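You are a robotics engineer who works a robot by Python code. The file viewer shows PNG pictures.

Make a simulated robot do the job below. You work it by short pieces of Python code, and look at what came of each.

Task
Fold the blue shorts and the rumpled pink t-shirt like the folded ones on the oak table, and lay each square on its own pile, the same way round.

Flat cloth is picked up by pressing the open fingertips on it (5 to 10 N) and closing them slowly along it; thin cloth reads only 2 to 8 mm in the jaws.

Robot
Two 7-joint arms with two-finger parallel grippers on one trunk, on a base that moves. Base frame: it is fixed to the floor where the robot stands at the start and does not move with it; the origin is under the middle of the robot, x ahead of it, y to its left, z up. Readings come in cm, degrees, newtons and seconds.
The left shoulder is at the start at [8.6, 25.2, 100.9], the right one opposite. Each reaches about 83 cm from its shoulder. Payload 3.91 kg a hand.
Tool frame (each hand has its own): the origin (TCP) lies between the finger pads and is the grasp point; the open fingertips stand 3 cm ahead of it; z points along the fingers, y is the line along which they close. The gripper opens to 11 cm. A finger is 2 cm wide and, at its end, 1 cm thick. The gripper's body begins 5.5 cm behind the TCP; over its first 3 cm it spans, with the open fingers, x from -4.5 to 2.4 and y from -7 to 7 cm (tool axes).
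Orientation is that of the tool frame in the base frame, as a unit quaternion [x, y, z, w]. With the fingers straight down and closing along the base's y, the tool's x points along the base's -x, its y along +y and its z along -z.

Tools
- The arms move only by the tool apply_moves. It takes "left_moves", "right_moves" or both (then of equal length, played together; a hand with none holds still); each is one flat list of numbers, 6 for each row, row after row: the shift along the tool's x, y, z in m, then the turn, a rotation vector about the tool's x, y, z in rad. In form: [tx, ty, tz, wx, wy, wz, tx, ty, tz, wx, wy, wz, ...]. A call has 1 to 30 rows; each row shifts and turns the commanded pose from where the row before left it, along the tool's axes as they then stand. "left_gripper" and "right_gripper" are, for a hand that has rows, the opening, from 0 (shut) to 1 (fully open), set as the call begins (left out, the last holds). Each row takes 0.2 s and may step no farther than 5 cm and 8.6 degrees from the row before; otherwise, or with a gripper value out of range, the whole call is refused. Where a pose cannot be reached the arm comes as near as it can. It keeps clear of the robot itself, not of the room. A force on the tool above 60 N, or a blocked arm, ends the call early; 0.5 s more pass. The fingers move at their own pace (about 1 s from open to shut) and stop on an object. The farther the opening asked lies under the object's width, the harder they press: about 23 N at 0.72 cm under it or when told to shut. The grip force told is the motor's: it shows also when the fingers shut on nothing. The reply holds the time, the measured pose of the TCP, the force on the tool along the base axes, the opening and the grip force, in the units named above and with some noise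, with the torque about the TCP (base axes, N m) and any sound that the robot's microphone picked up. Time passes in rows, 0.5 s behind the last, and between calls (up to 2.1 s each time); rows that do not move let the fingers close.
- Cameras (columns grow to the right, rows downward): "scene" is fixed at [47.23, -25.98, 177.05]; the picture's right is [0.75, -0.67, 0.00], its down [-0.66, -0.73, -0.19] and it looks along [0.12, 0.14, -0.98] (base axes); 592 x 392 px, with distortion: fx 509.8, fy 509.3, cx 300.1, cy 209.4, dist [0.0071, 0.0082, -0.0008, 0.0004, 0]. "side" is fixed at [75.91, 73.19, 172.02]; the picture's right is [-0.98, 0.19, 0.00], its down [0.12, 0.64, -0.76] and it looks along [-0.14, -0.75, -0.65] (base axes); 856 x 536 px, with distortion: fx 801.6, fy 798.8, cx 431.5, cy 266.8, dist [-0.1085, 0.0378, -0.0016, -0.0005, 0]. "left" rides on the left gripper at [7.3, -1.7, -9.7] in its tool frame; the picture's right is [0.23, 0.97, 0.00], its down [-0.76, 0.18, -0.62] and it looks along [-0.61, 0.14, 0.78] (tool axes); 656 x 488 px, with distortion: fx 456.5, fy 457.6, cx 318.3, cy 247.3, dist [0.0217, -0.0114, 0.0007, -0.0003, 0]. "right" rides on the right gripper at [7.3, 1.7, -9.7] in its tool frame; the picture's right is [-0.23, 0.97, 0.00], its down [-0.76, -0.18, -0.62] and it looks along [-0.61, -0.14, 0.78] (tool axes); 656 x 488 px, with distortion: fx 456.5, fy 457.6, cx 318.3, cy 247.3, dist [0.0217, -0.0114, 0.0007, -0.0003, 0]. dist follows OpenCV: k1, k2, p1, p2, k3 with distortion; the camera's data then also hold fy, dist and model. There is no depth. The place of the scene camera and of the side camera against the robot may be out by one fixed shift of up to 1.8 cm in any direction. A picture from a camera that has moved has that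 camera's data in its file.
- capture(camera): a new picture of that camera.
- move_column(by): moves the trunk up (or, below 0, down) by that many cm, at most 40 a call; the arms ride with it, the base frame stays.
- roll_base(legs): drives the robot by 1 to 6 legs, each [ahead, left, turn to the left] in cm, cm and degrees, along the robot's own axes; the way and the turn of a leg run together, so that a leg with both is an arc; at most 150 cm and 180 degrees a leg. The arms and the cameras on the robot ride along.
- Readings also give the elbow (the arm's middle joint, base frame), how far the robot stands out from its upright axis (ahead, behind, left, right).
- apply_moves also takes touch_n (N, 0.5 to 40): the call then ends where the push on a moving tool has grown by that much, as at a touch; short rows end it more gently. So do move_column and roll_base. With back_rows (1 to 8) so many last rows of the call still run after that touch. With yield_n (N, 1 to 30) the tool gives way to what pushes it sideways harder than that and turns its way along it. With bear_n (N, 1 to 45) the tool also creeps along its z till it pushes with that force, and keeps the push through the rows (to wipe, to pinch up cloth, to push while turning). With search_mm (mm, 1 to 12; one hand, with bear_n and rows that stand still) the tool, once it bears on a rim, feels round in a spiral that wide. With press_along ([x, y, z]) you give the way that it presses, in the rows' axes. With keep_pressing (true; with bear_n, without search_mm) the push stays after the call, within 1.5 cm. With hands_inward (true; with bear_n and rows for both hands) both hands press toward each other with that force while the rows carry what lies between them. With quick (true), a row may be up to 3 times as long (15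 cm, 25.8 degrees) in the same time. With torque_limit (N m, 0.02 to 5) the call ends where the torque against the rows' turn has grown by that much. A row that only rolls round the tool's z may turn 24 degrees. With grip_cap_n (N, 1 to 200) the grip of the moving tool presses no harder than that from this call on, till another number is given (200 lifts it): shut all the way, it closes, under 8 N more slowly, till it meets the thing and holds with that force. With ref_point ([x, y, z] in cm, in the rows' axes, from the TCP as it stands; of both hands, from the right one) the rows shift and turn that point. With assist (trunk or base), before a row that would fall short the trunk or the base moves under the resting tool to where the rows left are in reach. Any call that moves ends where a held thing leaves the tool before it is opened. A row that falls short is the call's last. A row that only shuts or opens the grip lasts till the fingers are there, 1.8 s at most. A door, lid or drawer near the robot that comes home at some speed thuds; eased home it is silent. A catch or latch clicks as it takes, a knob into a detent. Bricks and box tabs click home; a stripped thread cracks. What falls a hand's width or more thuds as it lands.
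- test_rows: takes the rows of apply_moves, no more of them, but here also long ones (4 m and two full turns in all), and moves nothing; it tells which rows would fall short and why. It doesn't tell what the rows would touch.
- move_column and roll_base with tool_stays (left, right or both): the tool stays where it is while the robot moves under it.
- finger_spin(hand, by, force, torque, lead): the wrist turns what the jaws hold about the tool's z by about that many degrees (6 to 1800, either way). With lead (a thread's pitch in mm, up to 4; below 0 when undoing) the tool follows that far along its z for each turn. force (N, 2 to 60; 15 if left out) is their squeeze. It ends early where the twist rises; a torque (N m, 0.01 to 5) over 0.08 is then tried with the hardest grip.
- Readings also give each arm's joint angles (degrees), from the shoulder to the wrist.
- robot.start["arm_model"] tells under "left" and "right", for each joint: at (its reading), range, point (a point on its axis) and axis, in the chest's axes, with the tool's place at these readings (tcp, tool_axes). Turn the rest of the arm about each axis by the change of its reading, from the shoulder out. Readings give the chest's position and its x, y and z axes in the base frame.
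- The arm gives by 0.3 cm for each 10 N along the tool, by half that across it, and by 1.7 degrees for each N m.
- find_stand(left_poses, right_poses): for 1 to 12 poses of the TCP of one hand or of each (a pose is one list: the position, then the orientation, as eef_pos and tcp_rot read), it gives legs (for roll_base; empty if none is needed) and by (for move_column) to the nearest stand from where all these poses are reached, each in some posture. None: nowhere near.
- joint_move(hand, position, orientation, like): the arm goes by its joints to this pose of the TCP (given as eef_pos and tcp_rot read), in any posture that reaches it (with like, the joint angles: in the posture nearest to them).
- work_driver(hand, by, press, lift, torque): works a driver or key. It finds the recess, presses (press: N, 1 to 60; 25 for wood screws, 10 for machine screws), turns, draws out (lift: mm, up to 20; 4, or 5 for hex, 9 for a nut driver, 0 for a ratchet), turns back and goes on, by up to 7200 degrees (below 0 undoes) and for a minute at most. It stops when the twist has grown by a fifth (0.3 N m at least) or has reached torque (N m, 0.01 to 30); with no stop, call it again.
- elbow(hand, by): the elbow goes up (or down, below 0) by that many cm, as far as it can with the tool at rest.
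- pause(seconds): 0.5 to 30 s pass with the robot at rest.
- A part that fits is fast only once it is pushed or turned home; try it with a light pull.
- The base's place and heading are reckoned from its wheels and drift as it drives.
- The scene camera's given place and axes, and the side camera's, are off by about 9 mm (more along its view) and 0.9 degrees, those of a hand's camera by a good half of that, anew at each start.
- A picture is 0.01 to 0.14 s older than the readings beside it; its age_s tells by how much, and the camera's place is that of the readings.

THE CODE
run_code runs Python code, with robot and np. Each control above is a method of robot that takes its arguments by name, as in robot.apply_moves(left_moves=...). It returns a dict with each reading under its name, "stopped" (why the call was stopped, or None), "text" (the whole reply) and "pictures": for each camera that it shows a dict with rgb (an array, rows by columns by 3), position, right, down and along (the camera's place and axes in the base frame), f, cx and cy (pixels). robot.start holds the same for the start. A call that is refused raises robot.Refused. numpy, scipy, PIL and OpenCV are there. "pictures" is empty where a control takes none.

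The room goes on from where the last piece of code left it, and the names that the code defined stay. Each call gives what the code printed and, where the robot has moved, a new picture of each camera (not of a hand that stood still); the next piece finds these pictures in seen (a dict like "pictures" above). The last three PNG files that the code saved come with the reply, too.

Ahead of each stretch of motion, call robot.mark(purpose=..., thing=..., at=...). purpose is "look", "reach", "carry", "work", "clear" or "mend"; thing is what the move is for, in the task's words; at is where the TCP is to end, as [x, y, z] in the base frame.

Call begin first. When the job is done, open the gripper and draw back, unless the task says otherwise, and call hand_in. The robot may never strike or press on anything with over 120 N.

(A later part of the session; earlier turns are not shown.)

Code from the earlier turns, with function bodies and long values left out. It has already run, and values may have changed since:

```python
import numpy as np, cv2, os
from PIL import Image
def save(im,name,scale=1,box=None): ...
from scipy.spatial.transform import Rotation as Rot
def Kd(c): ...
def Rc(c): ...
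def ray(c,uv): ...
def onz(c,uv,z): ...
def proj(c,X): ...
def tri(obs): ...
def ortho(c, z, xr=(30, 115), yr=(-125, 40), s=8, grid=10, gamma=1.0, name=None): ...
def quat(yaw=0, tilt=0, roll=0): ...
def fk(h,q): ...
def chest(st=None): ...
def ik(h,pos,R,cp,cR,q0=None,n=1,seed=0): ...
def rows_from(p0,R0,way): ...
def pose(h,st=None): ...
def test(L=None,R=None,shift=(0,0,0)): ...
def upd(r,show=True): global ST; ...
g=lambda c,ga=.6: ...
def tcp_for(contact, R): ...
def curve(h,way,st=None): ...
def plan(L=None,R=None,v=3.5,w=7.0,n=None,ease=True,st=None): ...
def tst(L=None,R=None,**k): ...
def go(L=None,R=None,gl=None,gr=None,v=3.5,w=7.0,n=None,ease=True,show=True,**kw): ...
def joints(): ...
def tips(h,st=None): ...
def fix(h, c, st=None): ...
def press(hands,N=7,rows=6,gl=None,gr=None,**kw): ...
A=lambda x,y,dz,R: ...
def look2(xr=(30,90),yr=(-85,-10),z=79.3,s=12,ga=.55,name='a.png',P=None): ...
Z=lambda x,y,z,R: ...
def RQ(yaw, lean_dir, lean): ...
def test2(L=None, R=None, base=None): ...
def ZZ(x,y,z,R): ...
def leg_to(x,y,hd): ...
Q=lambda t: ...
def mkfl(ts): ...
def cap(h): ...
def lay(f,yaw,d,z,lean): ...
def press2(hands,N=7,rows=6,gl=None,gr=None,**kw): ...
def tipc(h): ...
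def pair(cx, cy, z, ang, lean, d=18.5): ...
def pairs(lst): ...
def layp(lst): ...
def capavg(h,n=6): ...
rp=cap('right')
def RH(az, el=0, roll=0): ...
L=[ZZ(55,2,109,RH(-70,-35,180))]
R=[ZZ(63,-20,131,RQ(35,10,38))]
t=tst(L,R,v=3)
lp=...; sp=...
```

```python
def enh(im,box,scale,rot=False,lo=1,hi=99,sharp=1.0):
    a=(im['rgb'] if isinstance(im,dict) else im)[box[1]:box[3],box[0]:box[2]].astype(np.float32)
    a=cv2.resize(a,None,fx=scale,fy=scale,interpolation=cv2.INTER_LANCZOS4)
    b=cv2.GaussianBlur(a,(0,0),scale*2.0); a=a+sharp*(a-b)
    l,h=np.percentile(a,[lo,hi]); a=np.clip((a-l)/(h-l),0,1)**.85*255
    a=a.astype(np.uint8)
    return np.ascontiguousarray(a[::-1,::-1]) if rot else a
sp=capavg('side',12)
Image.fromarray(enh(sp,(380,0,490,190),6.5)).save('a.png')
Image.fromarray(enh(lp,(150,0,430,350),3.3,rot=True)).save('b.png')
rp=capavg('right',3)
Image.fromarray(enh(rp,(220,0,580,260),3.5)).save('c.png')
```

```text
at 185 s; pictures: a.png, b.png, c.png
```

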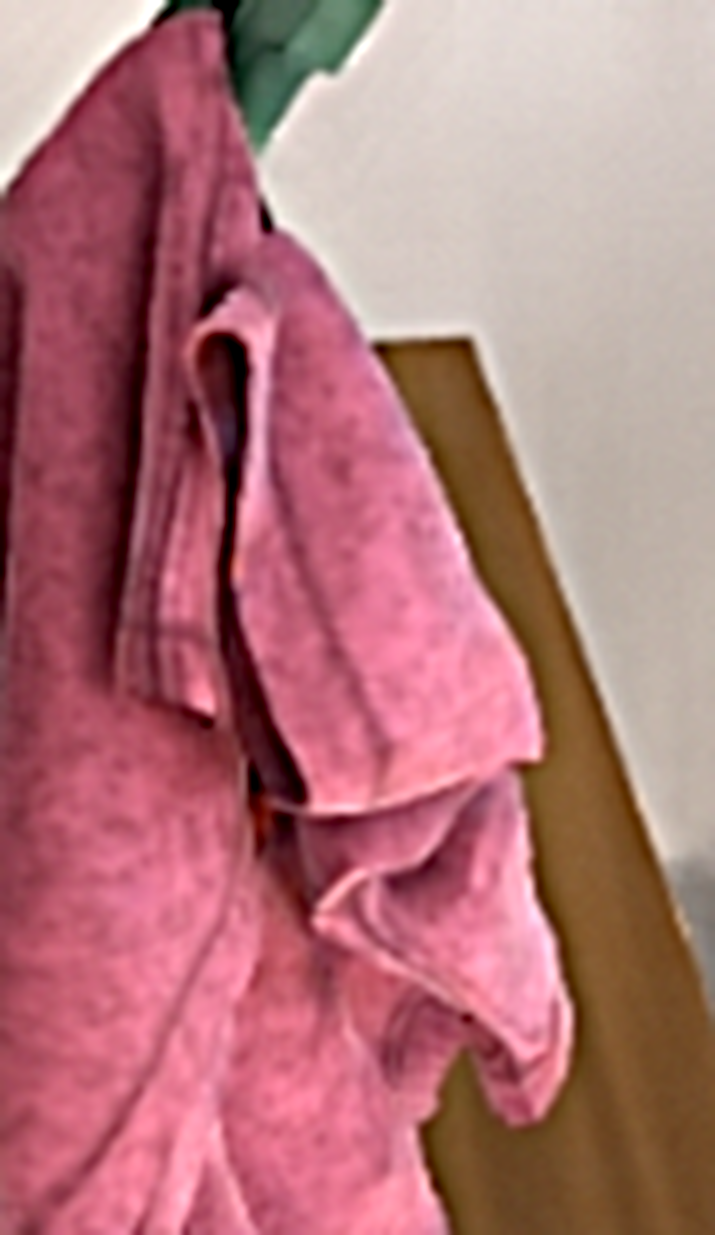

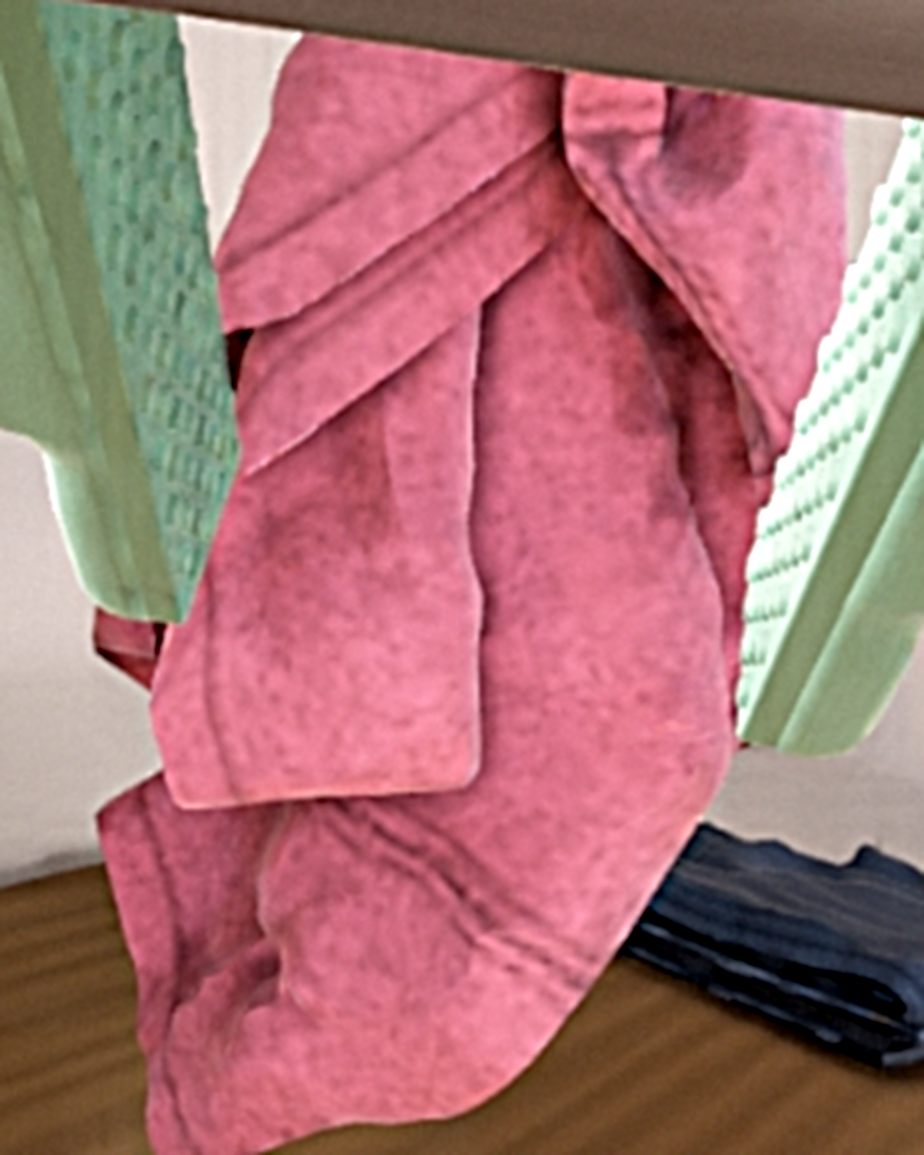

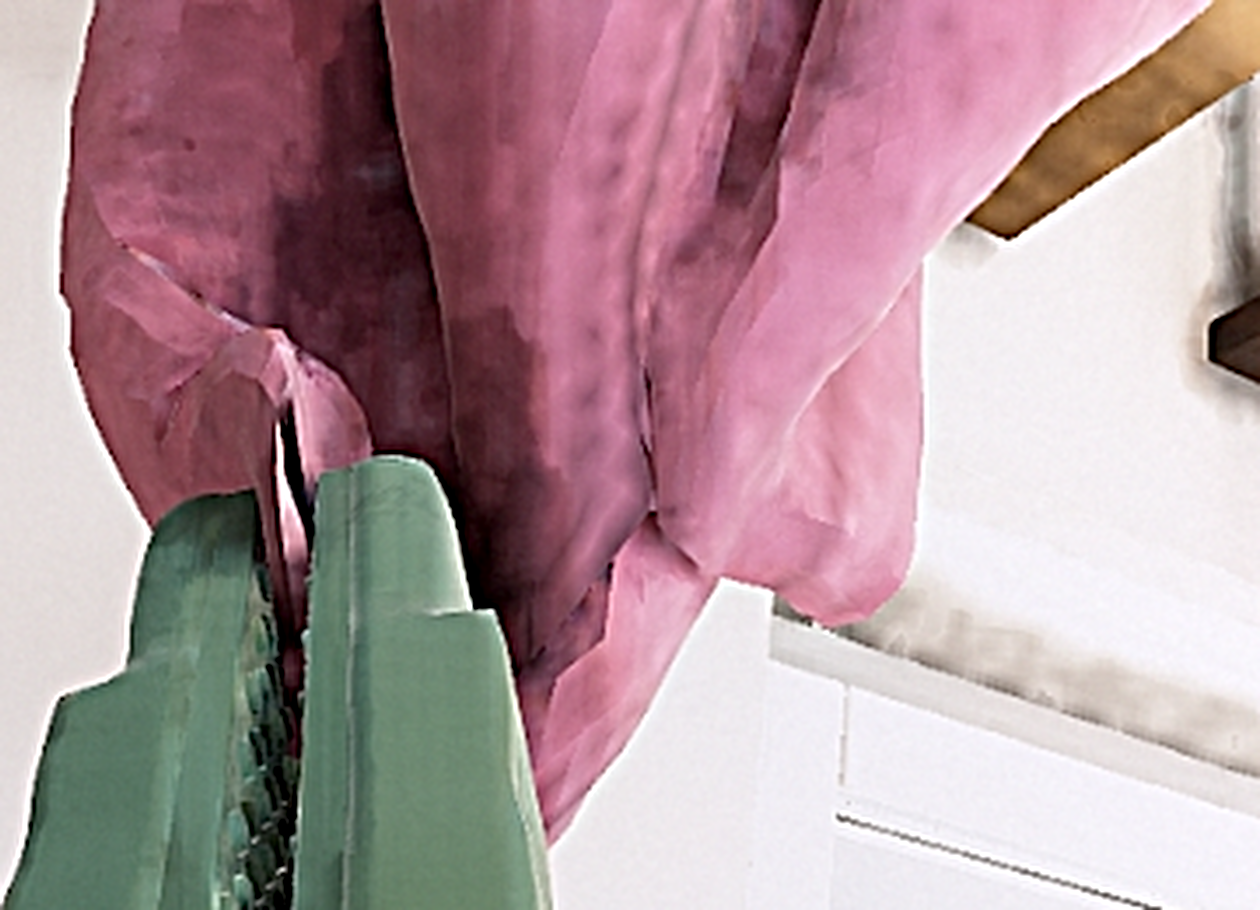

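```python
lp1=lp;sp1=sp
L=[ZZ(56,-3,118,RH(-70,-22,180))]
t=tst(L,None,v=3);print(t[:400])
if 'short' not in t:
    robot.mark(purpose="look",thing="pink t-shirt: upper part, to tell hem from sleeve",at=[55,0,119])
    r=go(L,None,gl=9,v=3,w=6)
    lp=capavg('left',4)
    Image.fromarray(enh(lp,(100,0,520,370),3.0,rot=True)).save('b.png')
```

```text
6 rows: every row is in reach
t 187.0 L [55.08, -0.36, 119.13] F[0.5, -0.2, 0.1] gap 8.96 g 0.1 | R [61.2, -20.16, 133.33] F[-0.6, -1.0, -2.5] gap 0.34 g 23.3 | stopped: None
    ["left joints allow a turn about the tool's z of: [160.0, -190.0]", 'stops so far: 1']
at 187 s; pictures: scene, left, side, b.png
```

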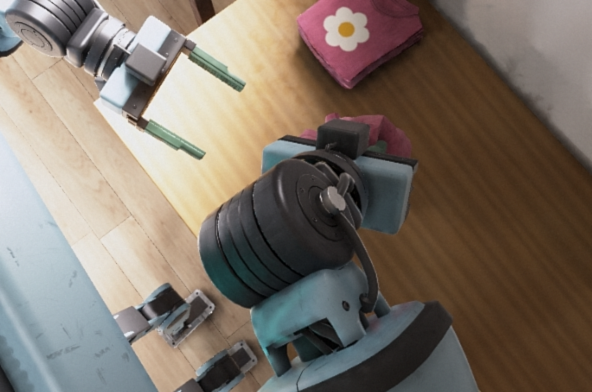

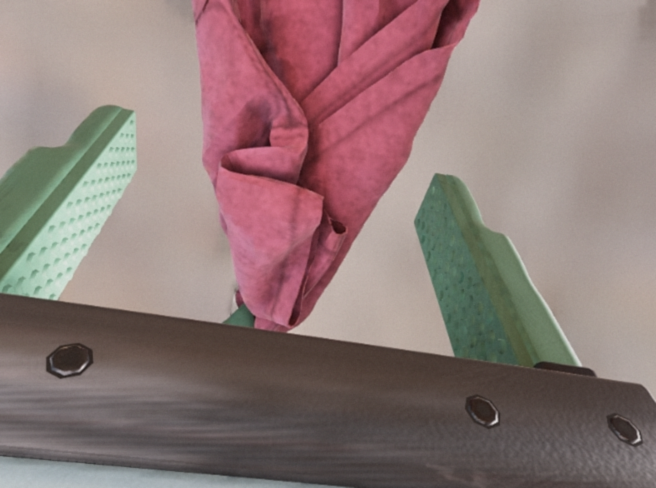

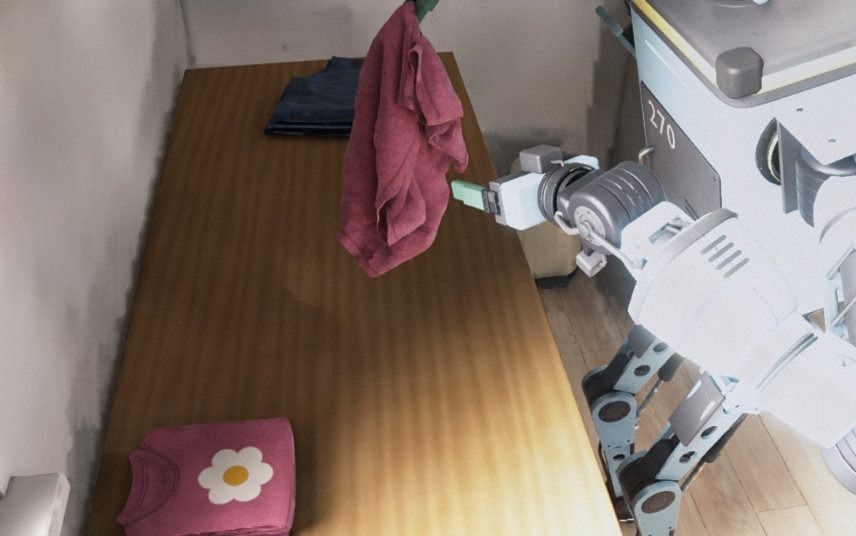

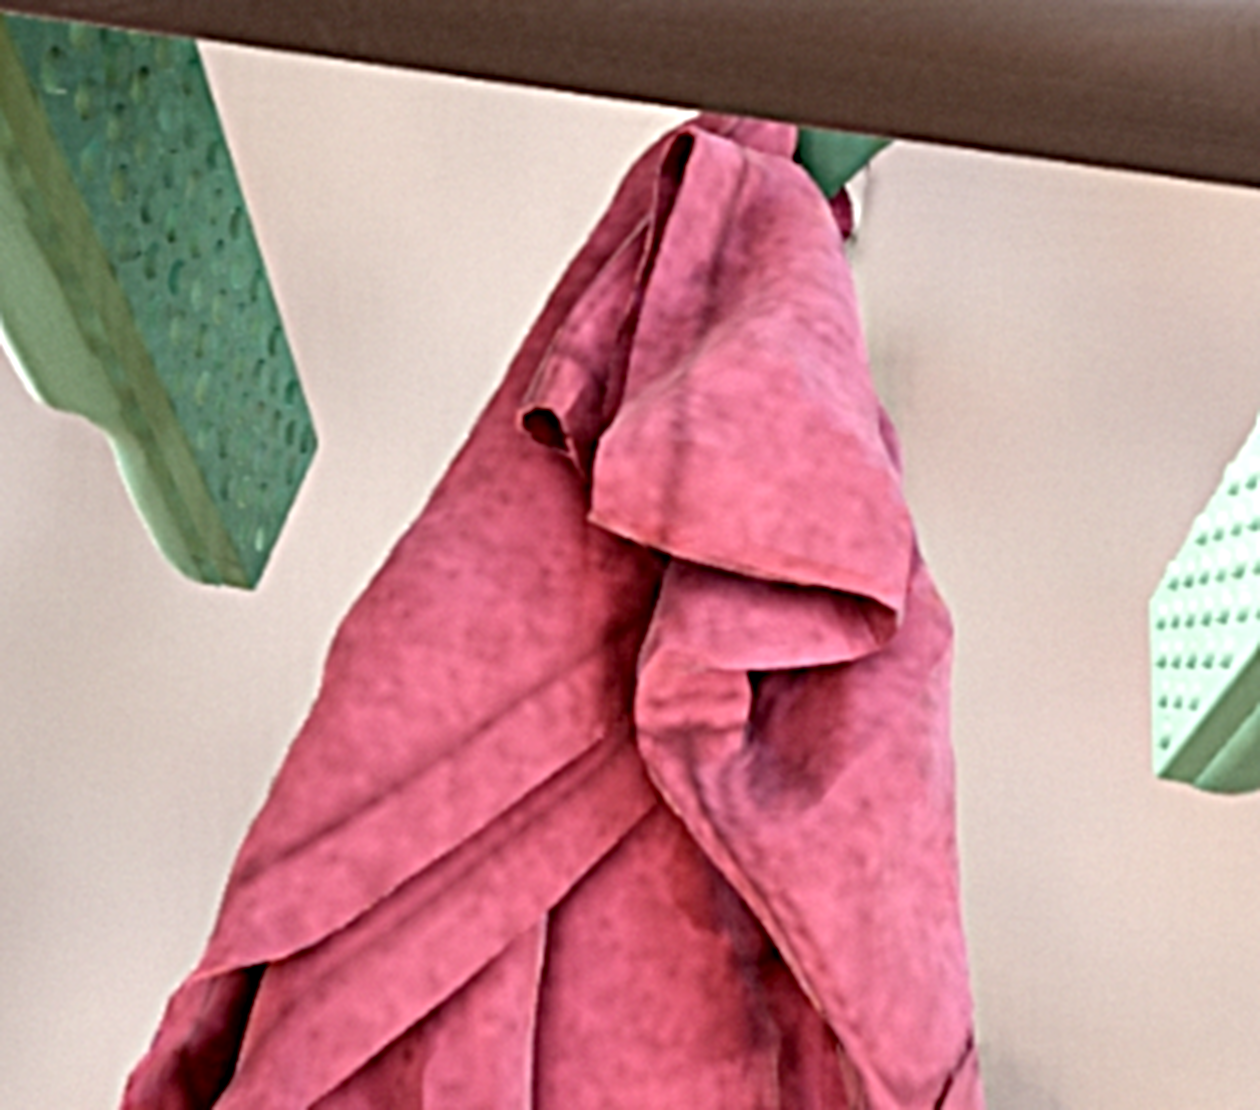

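```python
lp2=lp
F={'slv1 top corner':[(lp2,(323.3,196.7)),(sp1,(426.9,124.3))],
'slv1 fold':[(lp2,(220,163.3)),(sp1,(463,116))],
'shoulder bump':[(lp2,(300,151.7)),(sp1,(429.2,140.8))],
'C1':[(lp2,(345,230)),(sp1,(397.7,106))],
'slv1 loop':[(lp2,(290,326)),(sp1,(413,47))],
'hemzig':[(lp2,(453,45)),(sp1,(377,205.7))],
'C2':[(lp1,(375.5,106)),(sp1,(388.6,245.7))],
'flapfold':[(lp1,(285,112)),(sp1,(425.7,221.4))],
'slv2 a':[(lp1,(399.7,101.5)),(sp1,(336.3,238.6))],
'slv2 b':[(lp1,(384,0)),(sp1,(373,278))],
'S2':[(lp1,(251,48.5)),(sp1,(437,234))],
'neck1':[(lp1,(199,205)),(sp1,(461,172))],
'armhole1':[(lp1,(245,310)),(lp2,(290,128))],
}
for k,o in F.items():
    X,e=tri(o);print(k,X.round(1),np.round(e,2))
print(tipc('right'))
Image.fromarray(enh(lp2,(170,0,350,220),5.5,rot=True)).save('b.png')
```

```text
slv1 top corner [ 61.2 -11.8 121. ] [1.11 1.11]
slv1 fold [ 56.  -14.5 120.3] [1.02 1.02]
shoulder bump [ 60.3 -12.7 118.5] [0.46 0.46]
C1 [ 64.3 -13.6 123.1] [0.87 0.87]
slv1 loop [ 62.3 -14.6 130.3] [0.99 0.99]
hemzig [ 67.2 -10.7 111.2] [0.04 0.04]
C2 [ 66.  -12.2 102.2] [0.77 0.77]
flapfold [ 60.5 -14.9 103.7] [0.79 0.79]
slv2 a [ 72.8 -19.3  98.8] [0.83 0.83]
slv2 b [ 67.9 -16.8  92.7] [0.72 0.72]
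S2 [ 58.3 -17.4  99.4] [0.6 0.6]
neck1 [ 55.7 -15.6 111. ] [0.9 0.9]
armhole1 [ 60.6 -14.7 117.2] [0.03 0.03]
[ 63.02 -19.84 130.97]
at 187 s; pictures: b.png
```

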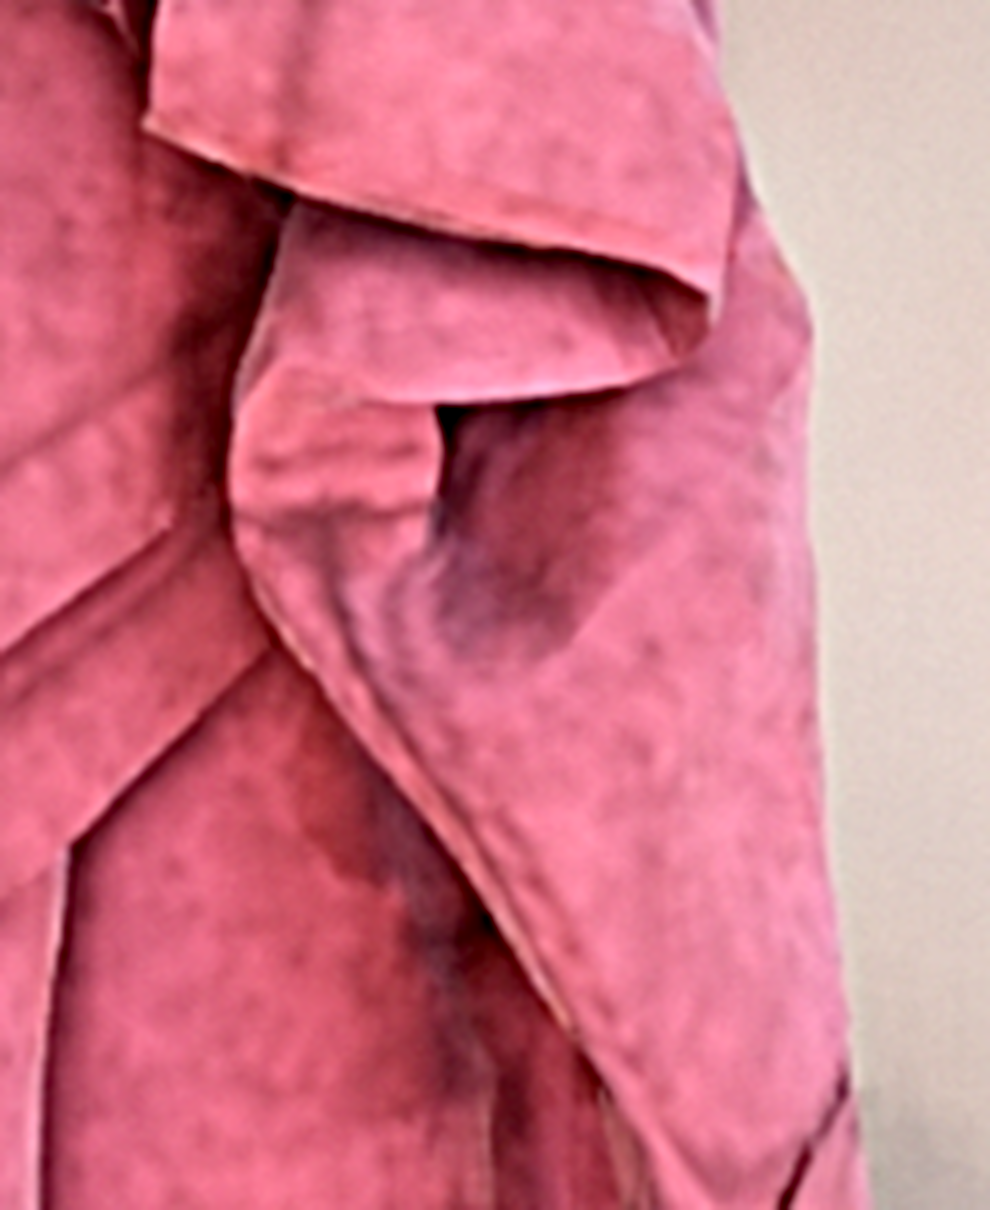

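```python
for a,b in [((243.6,309),(289,125.5)),((243.6,318),(289,138)),((259,305),(307.5,123)),((229,318),(270.5,143))]:
    X,e=tri([(lp1,a),(lp2,b)]);print(X.round(1),np.round(e,2))
RL=RH(-72,-12,180)
S1=np.array([60.5,-14.5,116.7])
p=S1-5*RL.apply([0,0,1])
L=[ZZ(*p,RL)]
t=tst(L,None,v=2.5);print(t[:400])
if 'short' not in t:
    robot.mark(purpose="reach",thing="pink t-shirt: shoulder",at=S1.tolist())
    r=go(L,None,gl=4.0,v=2.2,w=6)
    lp3=capavg('left',4)
    Image.fromarray(enh(lp3,(100,0,520,370),3.0,rot=True)).save('b.png')
```

```text
[ 60.4 -14.3 117. ] [0.02 0.02]
[ 60.6 -14.5 117.7] [0.01 0.01]
[ 61.5 -14.5 116.7] [0.01 0.01]
[ 60.4 -16.9 118.4] [0.02 0.02]
5 rows: every row is in reach
t 188.7 L [58.03, -7.06, 118.3] F[0.2, 0.0, -0.4] gap 4.0 g 0.0 | R [61.19, -20.18, 133.34] F[-0.8, -1.0, -2.4] gap 0.34 g 22.8 | stopped: None
    ["left joints allow a turn about the tool's z of: [160.0, -240.0]", 'stops so far: 1']
at 189 s; pictures: scene, left, side, b.png
```

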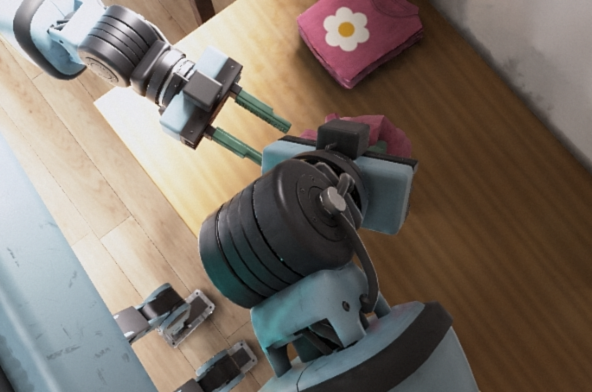

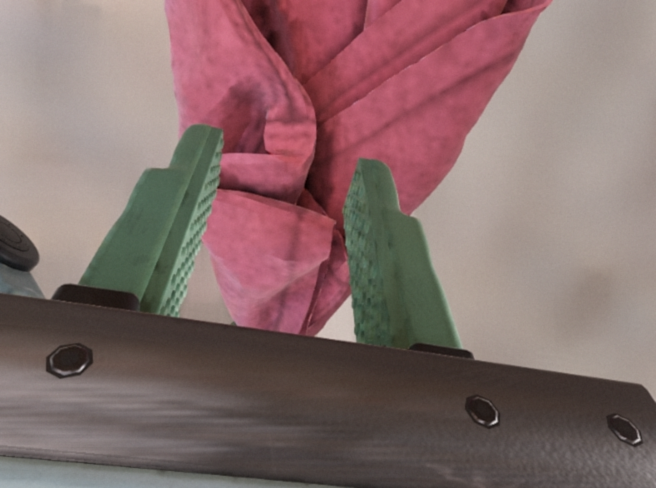

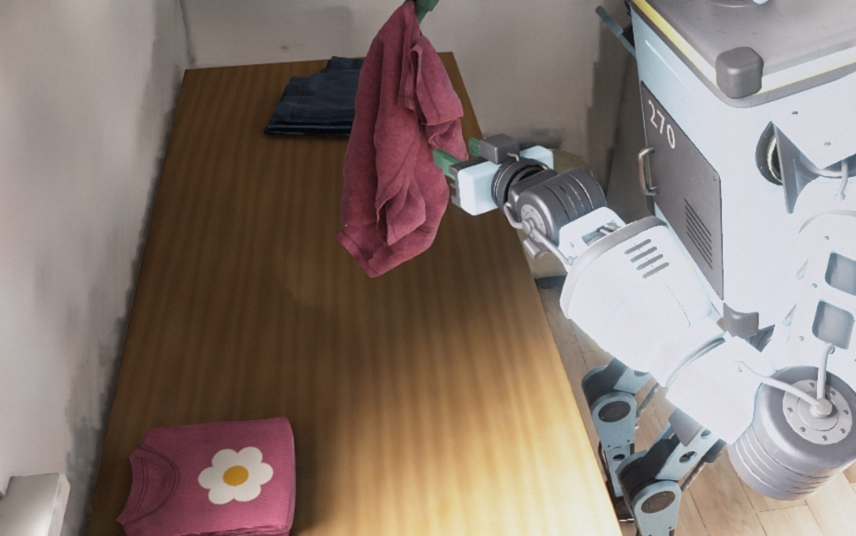

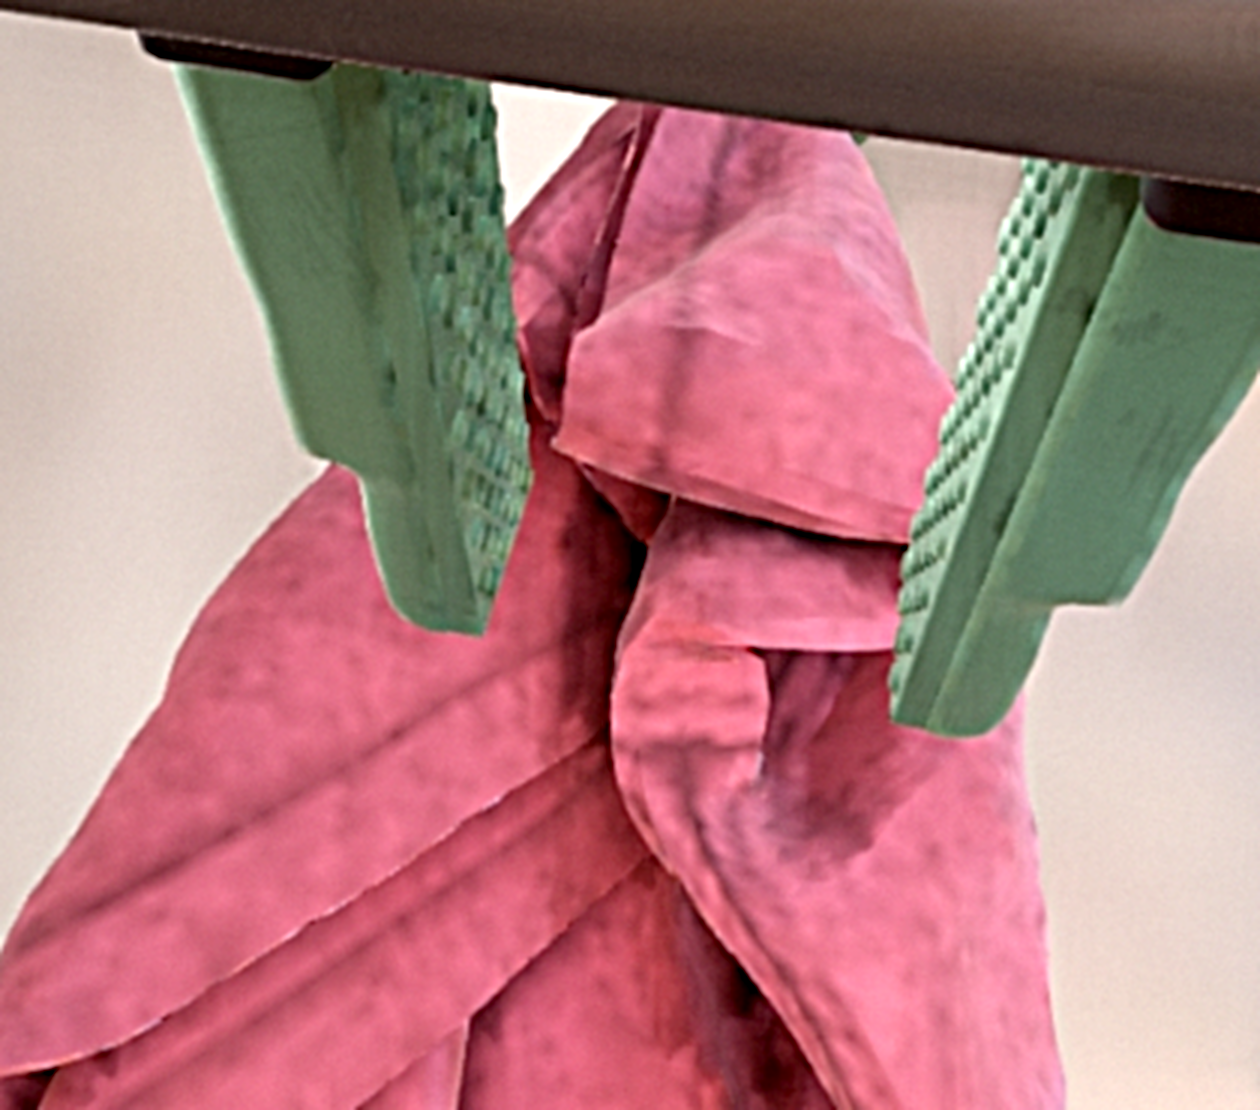

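```python
def u3(X,Y): return (520-X/3,370-Y/3)
X,e=tri([(lp1,(243.6,309)),(lp2,(289,125.5)),(lp3,u3(690,745))]);print('ridge',X.round(1),np.round(e,2))
Pl,Rl=pose('left');print('tool',Rl.inv().apply(X-tipc('left')).round(1))
for n,o in {'ridge R':[(lp2,u3(750,678)),(lp3,u3(765,660)),(lp1,(229,322))],'slv corner':[(lp2,u3(590,520)),(lp3,u3(553,445))],
 'hem edge':[(lp2,u3(600,738)),(lp3,u3(608,728))],'cavity':[(lp2,u3(810,805)),(lp3,u3(825,855))],'bump':[(lp2,u3(660,650)),(lp3,u3(655,620))]}.items():
    X,e=tri(o);print(n,X.round(1),np.round(e,2),Rl.inv().apply(X-tipc('left')).round(1))
# dense stereo between lp2 and lp3 by plane sweep in the tool frame
def sweep(cs,ref,box,dr,win=9):
    x0,y0,x1,y1=box
    U,V=np.meshgrid(np.arange(x0,x1),np.arange(y0,y1));rays=ray(ref,np.c_[U.ravel(),V.ravel()].astype(float))
    def gr(c):
        a=c['rgb'].astype(np.float32).mean(2);return cv2.GaussianBlur(a,(0,0),.8)
    I0=gr(ref)[y0:y1,x0:x1];G=[gr(c) for c in cs];best=[]
    bl=lambda a:cv2.GaussianBlur(a,(0,0),win/3)
    for d in dr:
        P=np.array(ref['position'])+rays*d;sc_=0
        for c,Gi in zip(cs,G):
            u=proj(c,P).reshape(*U.shape,2).astype(np.float32);I=cv2.remap(Gi,u[...,0],u[...,1],cv2.INTER_LINEAR)
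            m0,m1=bl(I0),bl(I);sc_=sc_+(bl(I0*I)-m0*m1)/np.sqrt(np.maximum(bl(I0*I0)-m0*m0,.3)*np.maximum(bl(I*I)-m1*m1,.3))
        best.append(sc_/len(cs))
    best=np.array(best);k=best.argmax(0);D=np.array(dr)[k]
    return np.array(ref['position'])+rays.reshape(*U.shape,3)*D[...,None],best.max(0)
P3,Q=sweep([lp1,lp3],lp2,(170,0,470,300),np.arange(18,36,.15),win=15)
T=Rl.inv().apply((P3-tipc('left')).reshape(-1,3)).reshape(P3.shape)
im=cv2.applyColorMap((np.clip((T[...,2]-2)/10,0,1)*255).astype(np.uint8),cv2.COLORMAP_JET)[...,::-1].copy();im[Q<.35]=0
Image.fromarray(cv2.resize(np.hstack([lp2['rgb'][0:300,170:470][::-1,::-1],im[::-1,::-1]]),None,fx=2.4,fy=2.4)).save('a.png')
```

```text
ridge [ 60.4 -14.3 117. ] [0.02 0.02 0.01]
tool [-0.3 -0.   4.7]
ridge R [ 59.6 -14.6 118.2] [0.06 0.15 0.15] [-1.5 -0.8  4.5]
slv corner [ 62.5 -12.4 120.4] [0.03 0.03] [-3.4  2.6  2.8]
hem edge [ 60.5 -11.1 116.5] [0.23 0.23] [0.8 1.1 1.9]
cavity [ 58.9 -17.  116.3] [0.16 0.16] [-0.1 -2.3  6.9]
bump [ 60.8 -13.1 118.3] [0.03 0.03] [-1.4  0.7  3.4]
at 189 s; pictures: a.png
```

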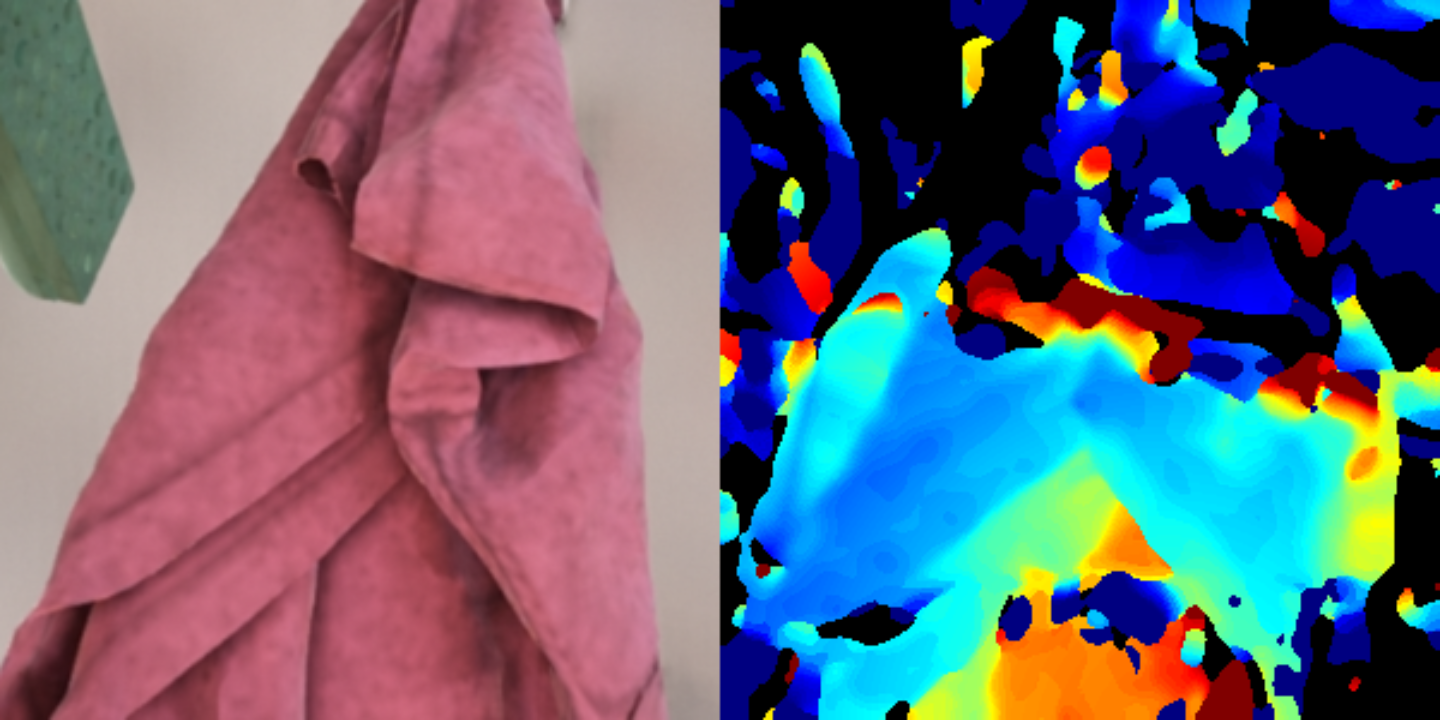

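```python
for el in (25,15,5):
  for az in (-70,-55):
    RL=RH(az,el,180);S2=np.array([63.7,-16.7,103.4]);p=S2-9*RL.apply([0,0,1])
    L=[ZZ(58,-5,110,RH(-68,-5,180)),ZZ(*p,RL),ZZ(*(S2+2.5*RL.apply([0,0,1])),RL)]
    print(el,az,tst(L,None,v=3)[:300])
print(tst(None,[ZZ(63,-22,135,RQ(-30,0,38))],v=3)[:300])
print(tst(None,[ZZ(63,-22,135,RQ(-30,-20,38))],v=3)[:300])
print(tst(None,[ZZ(63,-22,135,RQ(-30,-55,38))],v=3)[:300])
joints()
```

```text
25 -70 14 rows: every row is in reach
25 -55 14 rows: every row is in reach
15 -70 13 rows: every row is in reach
15 -55 13 rows: every row is in reach
5 -70 12 rows: every row is in reach
5 -55 13 rows: every row is in reach
12 rows: every row is in reach
11 rows: every row is in reach
12 rows: every row is in reach
left [81.1, 57.1, -62.5, 129.2, 90.2, -25.6, -6.1] elbow [38.9, 37.61, 115.5]
right [151.6, 26.2, -97.7, 105.1, 97.9, -77.8, 43.9] elbow [40.19, -51.39, 144.8]
chest [17.04, -13.77, 123.09] base [16.26, -13.81, -0.8]
at 189 s; pictures: scene, side
```

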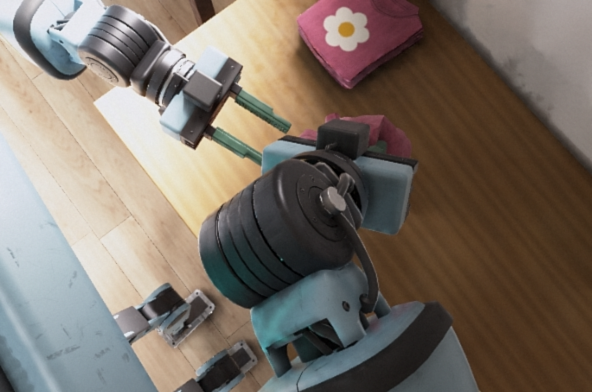

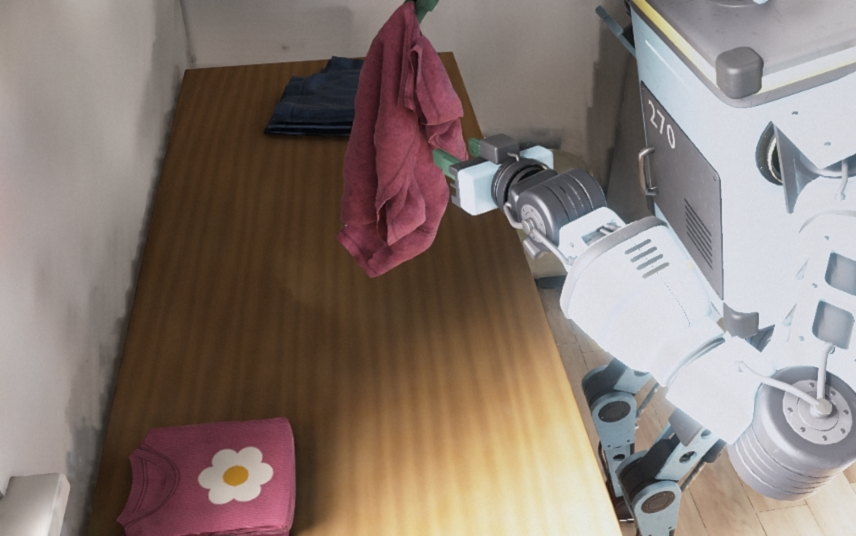

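```python
RL=RH(-66,-3,180)
L=[ZZ(57.5,-6,111,RH(-69,-8,180)),ZZ(58,-5,101.5,RL)]
R=[ZZ(63,-21.5,132,RQ(8,-15,38)),ZZ(63,-22,134,RQ(-27,-45,38))]
t=tst(L,R,v=2.5,w=6);print(t[:300])
if 'short' not in t:
    robot.mark(purpose="reach",thing="pink t-shirt: free lower shoulder",at=[63,-15,102])
    r=go(L,R,gl=5,v=2.5,w=6)
    robot.pause(seconds=.8)
    lp4=capavg('left',4);sp4=capavg('side',8)
    Image.fromarray(enh(lp4,(50,0,570,370),2.5,rot=True,sharp=.6)).save('b.png')
    Image.fromarray(enh(sp4,(330,0,520,290),4,sharp=.6)).save('a.png')
```

```text
13 rows: every row is in reach
t 191.7 L [56.85, -2.25, 101.62] F[0.6, -0.5, -0.2] gap 4.99 g 0.1 | R [61.73, -20.73, 136.37] F[-1.0, -0.1, -2.0] gap 0.34 g 23.0 | stopped: None
    ["left joints allow a turn about the tool's z of: [110.0, -280.0]", "right joints allow a turn about the tool's z of: [50.0, -260.0]", 'stops so far: 1']
at 193 s; pictures: scene, right, left, side, b.png, a.png
```

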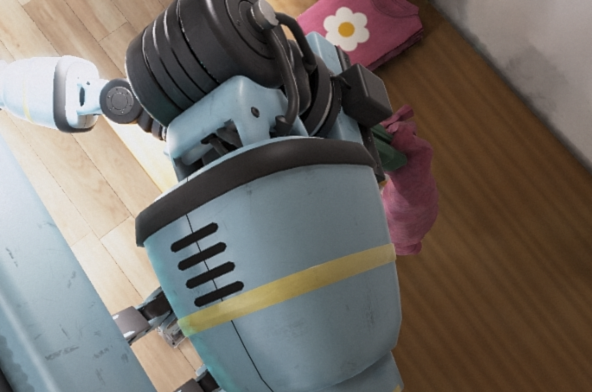

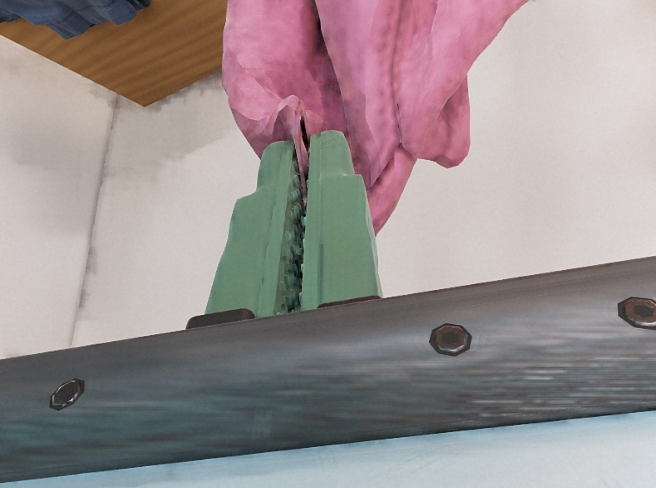

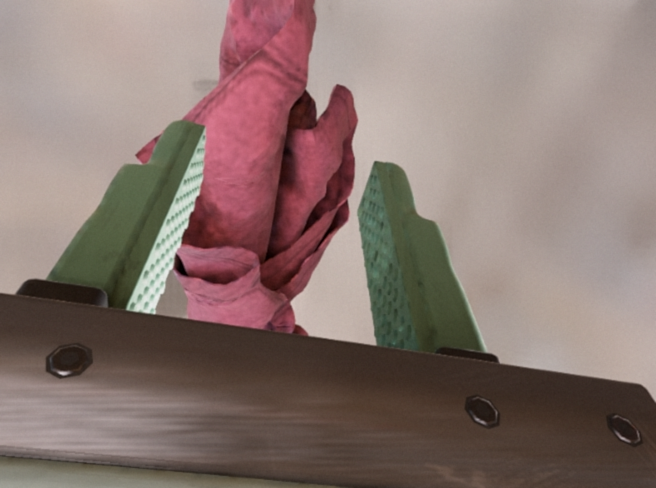

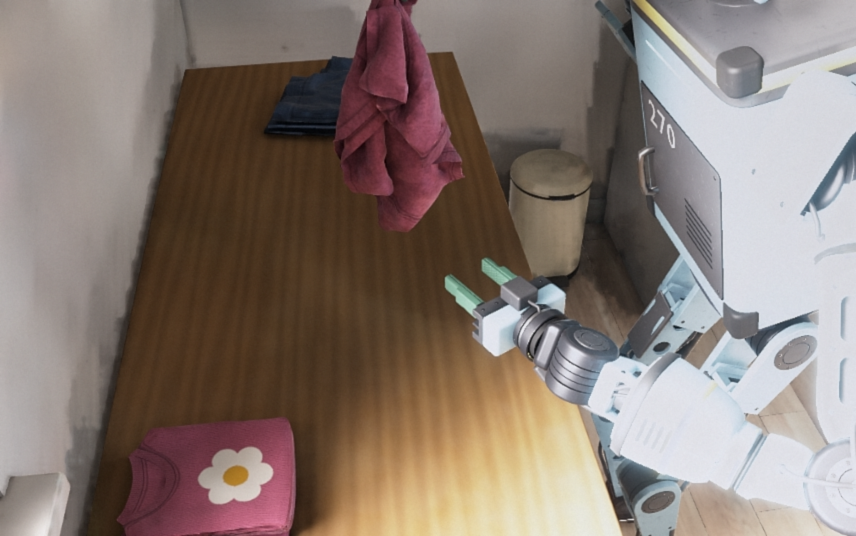

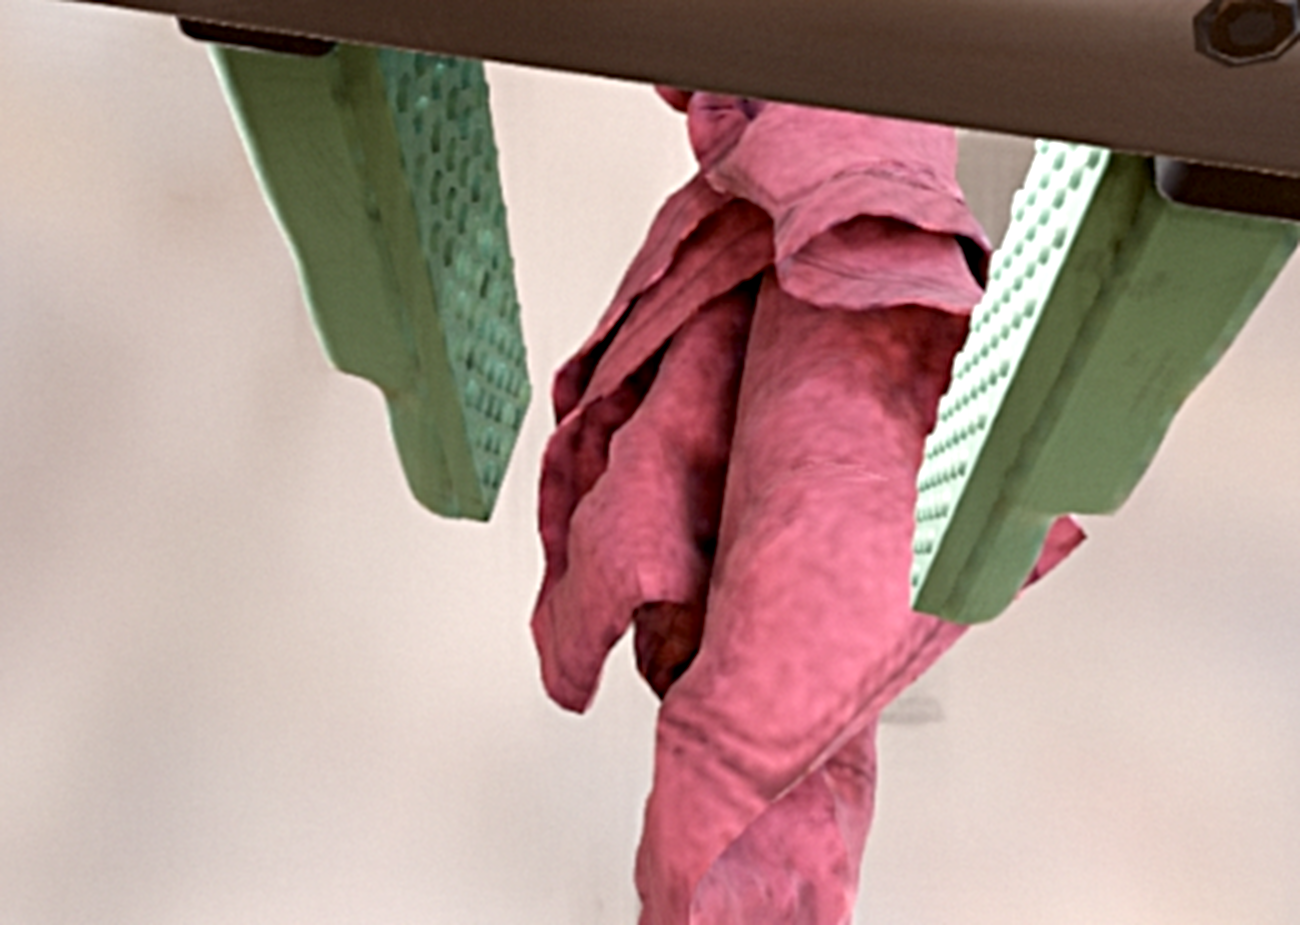

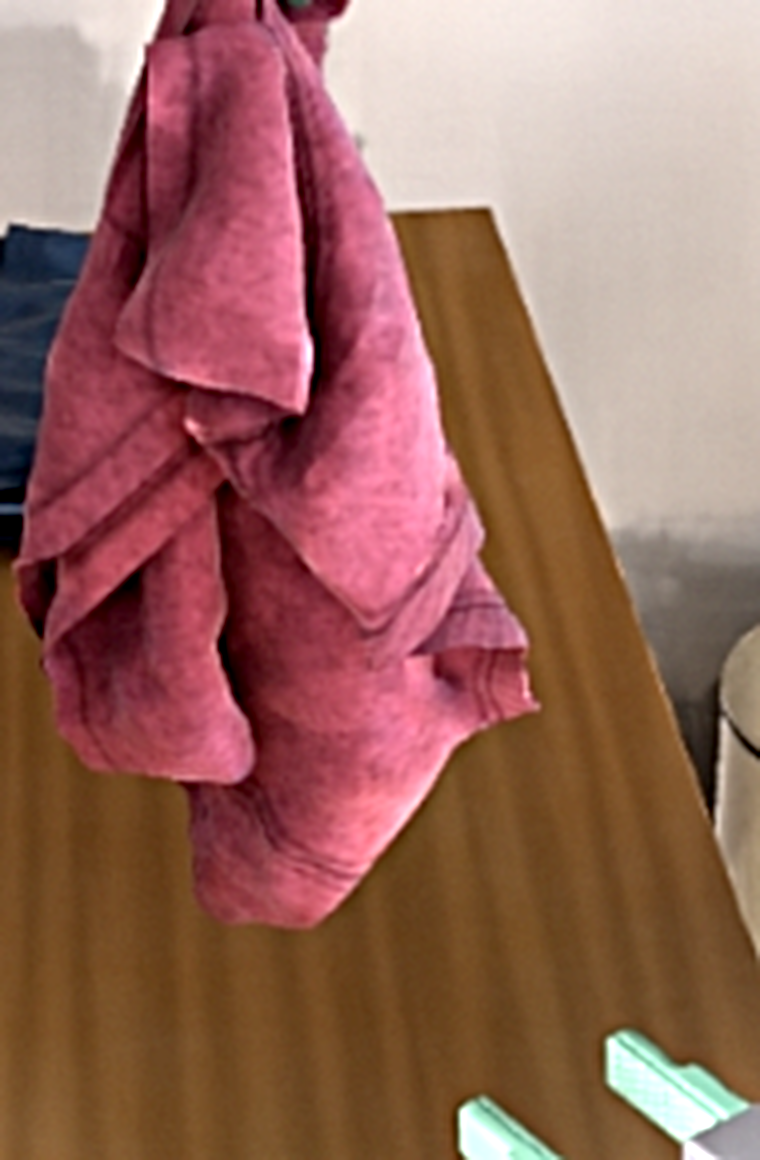

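```python
Pl,Rl=pose('left')
tp=[tipc('left')+Rl.apply([0,sg*3.0,0]) for sg in (1,-1)]
print([t_.round(1) for t_ in tp],[proj(sp4,t_).round(1) for t_ in tp])
Image.fromarray(enh(sp4,(430,245,510,310),10,sharp=.3)).save('c.png')
def u4(X,Y): return (570-X/2.5,370-Y/2.5)
def s4(X,Y): return (330+X/4,Y/4)
# landmarks for a shift of the side camera: fingertips + earlier well-triangulated cloth points
obs=[(tp[0],s4(470,1105)),(tp[1],s4(618,1037)),([62.5,-12.4,120.4],(426.9-0,124.3)),([60.8,-13.1,118.3],(429.2,140.8))]
for X,uv in obs: print(proj(sp4,X).round(1),uv)
```

```text
[array([ 60.8,  -3.8, 101.4]), array([ 55.3,  -6.2, 101.4])] [array([435.5, 290.2]), array([472.1, 273.3])]
[435.5 290.2] (447.5, 276.25)
[472.1 273.3] (484.5, 259.25)
[409.4 133.4] (426.9, 124.3)
[422.  143.6] (429.2, 140.8)
at 193 s; pictures: c.png
```

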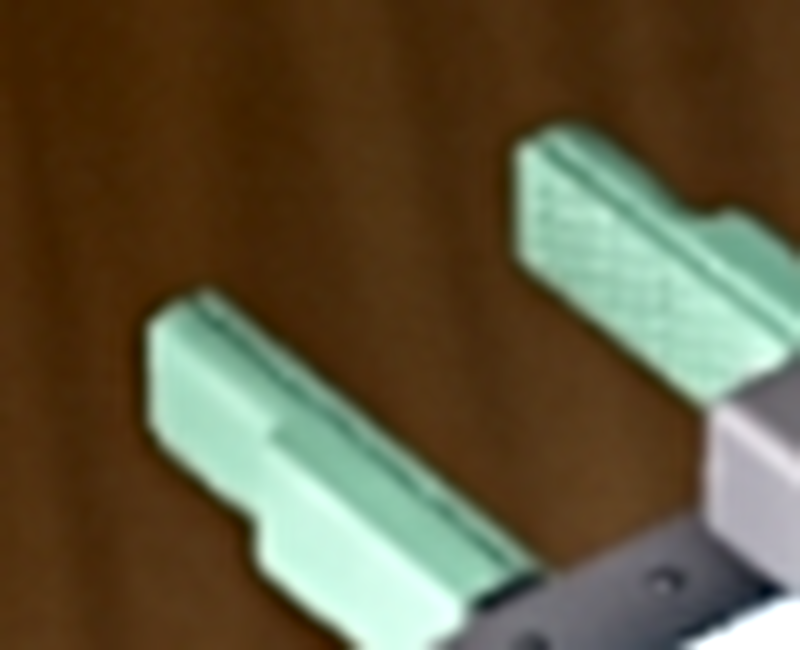

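```python
def sfix(c,du=12.2,dv=-9.8):
    d=dict(c);d['cx']=c['cx']+du;d['cy']=c['cy']+dv;return d
s4c=sfix(sp4)
F={'S2':(u4(772,798),s4(357,880)),'neck2':(u4(1085,537),s4(540,708)),'armL':(u4(660,712),s4(240,800)),'C2':(u4(583,712),s4(85,768)),'neck1':(u4(780,285),s4(375,665)),'sh mid':(u4(930,665),s4(455,745)),'slv top':(u4(695,880),s4(315,925))}
for k,(a,b) in F.items():
    X,e=tri([(lp4,a),(s4c,b)]);print(k,X.round(1),np.round(e,2))
Image.fromarray(enh(lp4,(110,0,370,200),5,rot=True,sharp=.5)).save('b.png')
Image.fromarray(enh(sp4,(365,130,475,245),10,sharp=.5)).save('a.png')
```

```text
S2 [ 62.  -18.1 101.1] [0.34 0.34]
neck2 [ 55.4 -18.1 107.6] [0.14 0.14]
armL [ 66.  -20.4 103.4] [0.13 0.13]
C2 [ 70.8 -23.5 103.9] [0.82 0.82]
neck1 [ 62.  -14.4 112.6] [0.03 0.03]
sh mid [ 58.6 -19.7 105.1] [0.3 0.3]
slv top [ 63.5 -18.2  99.2] [0.4 0.4]
at 193 s; pictures: b.png, a.png
```

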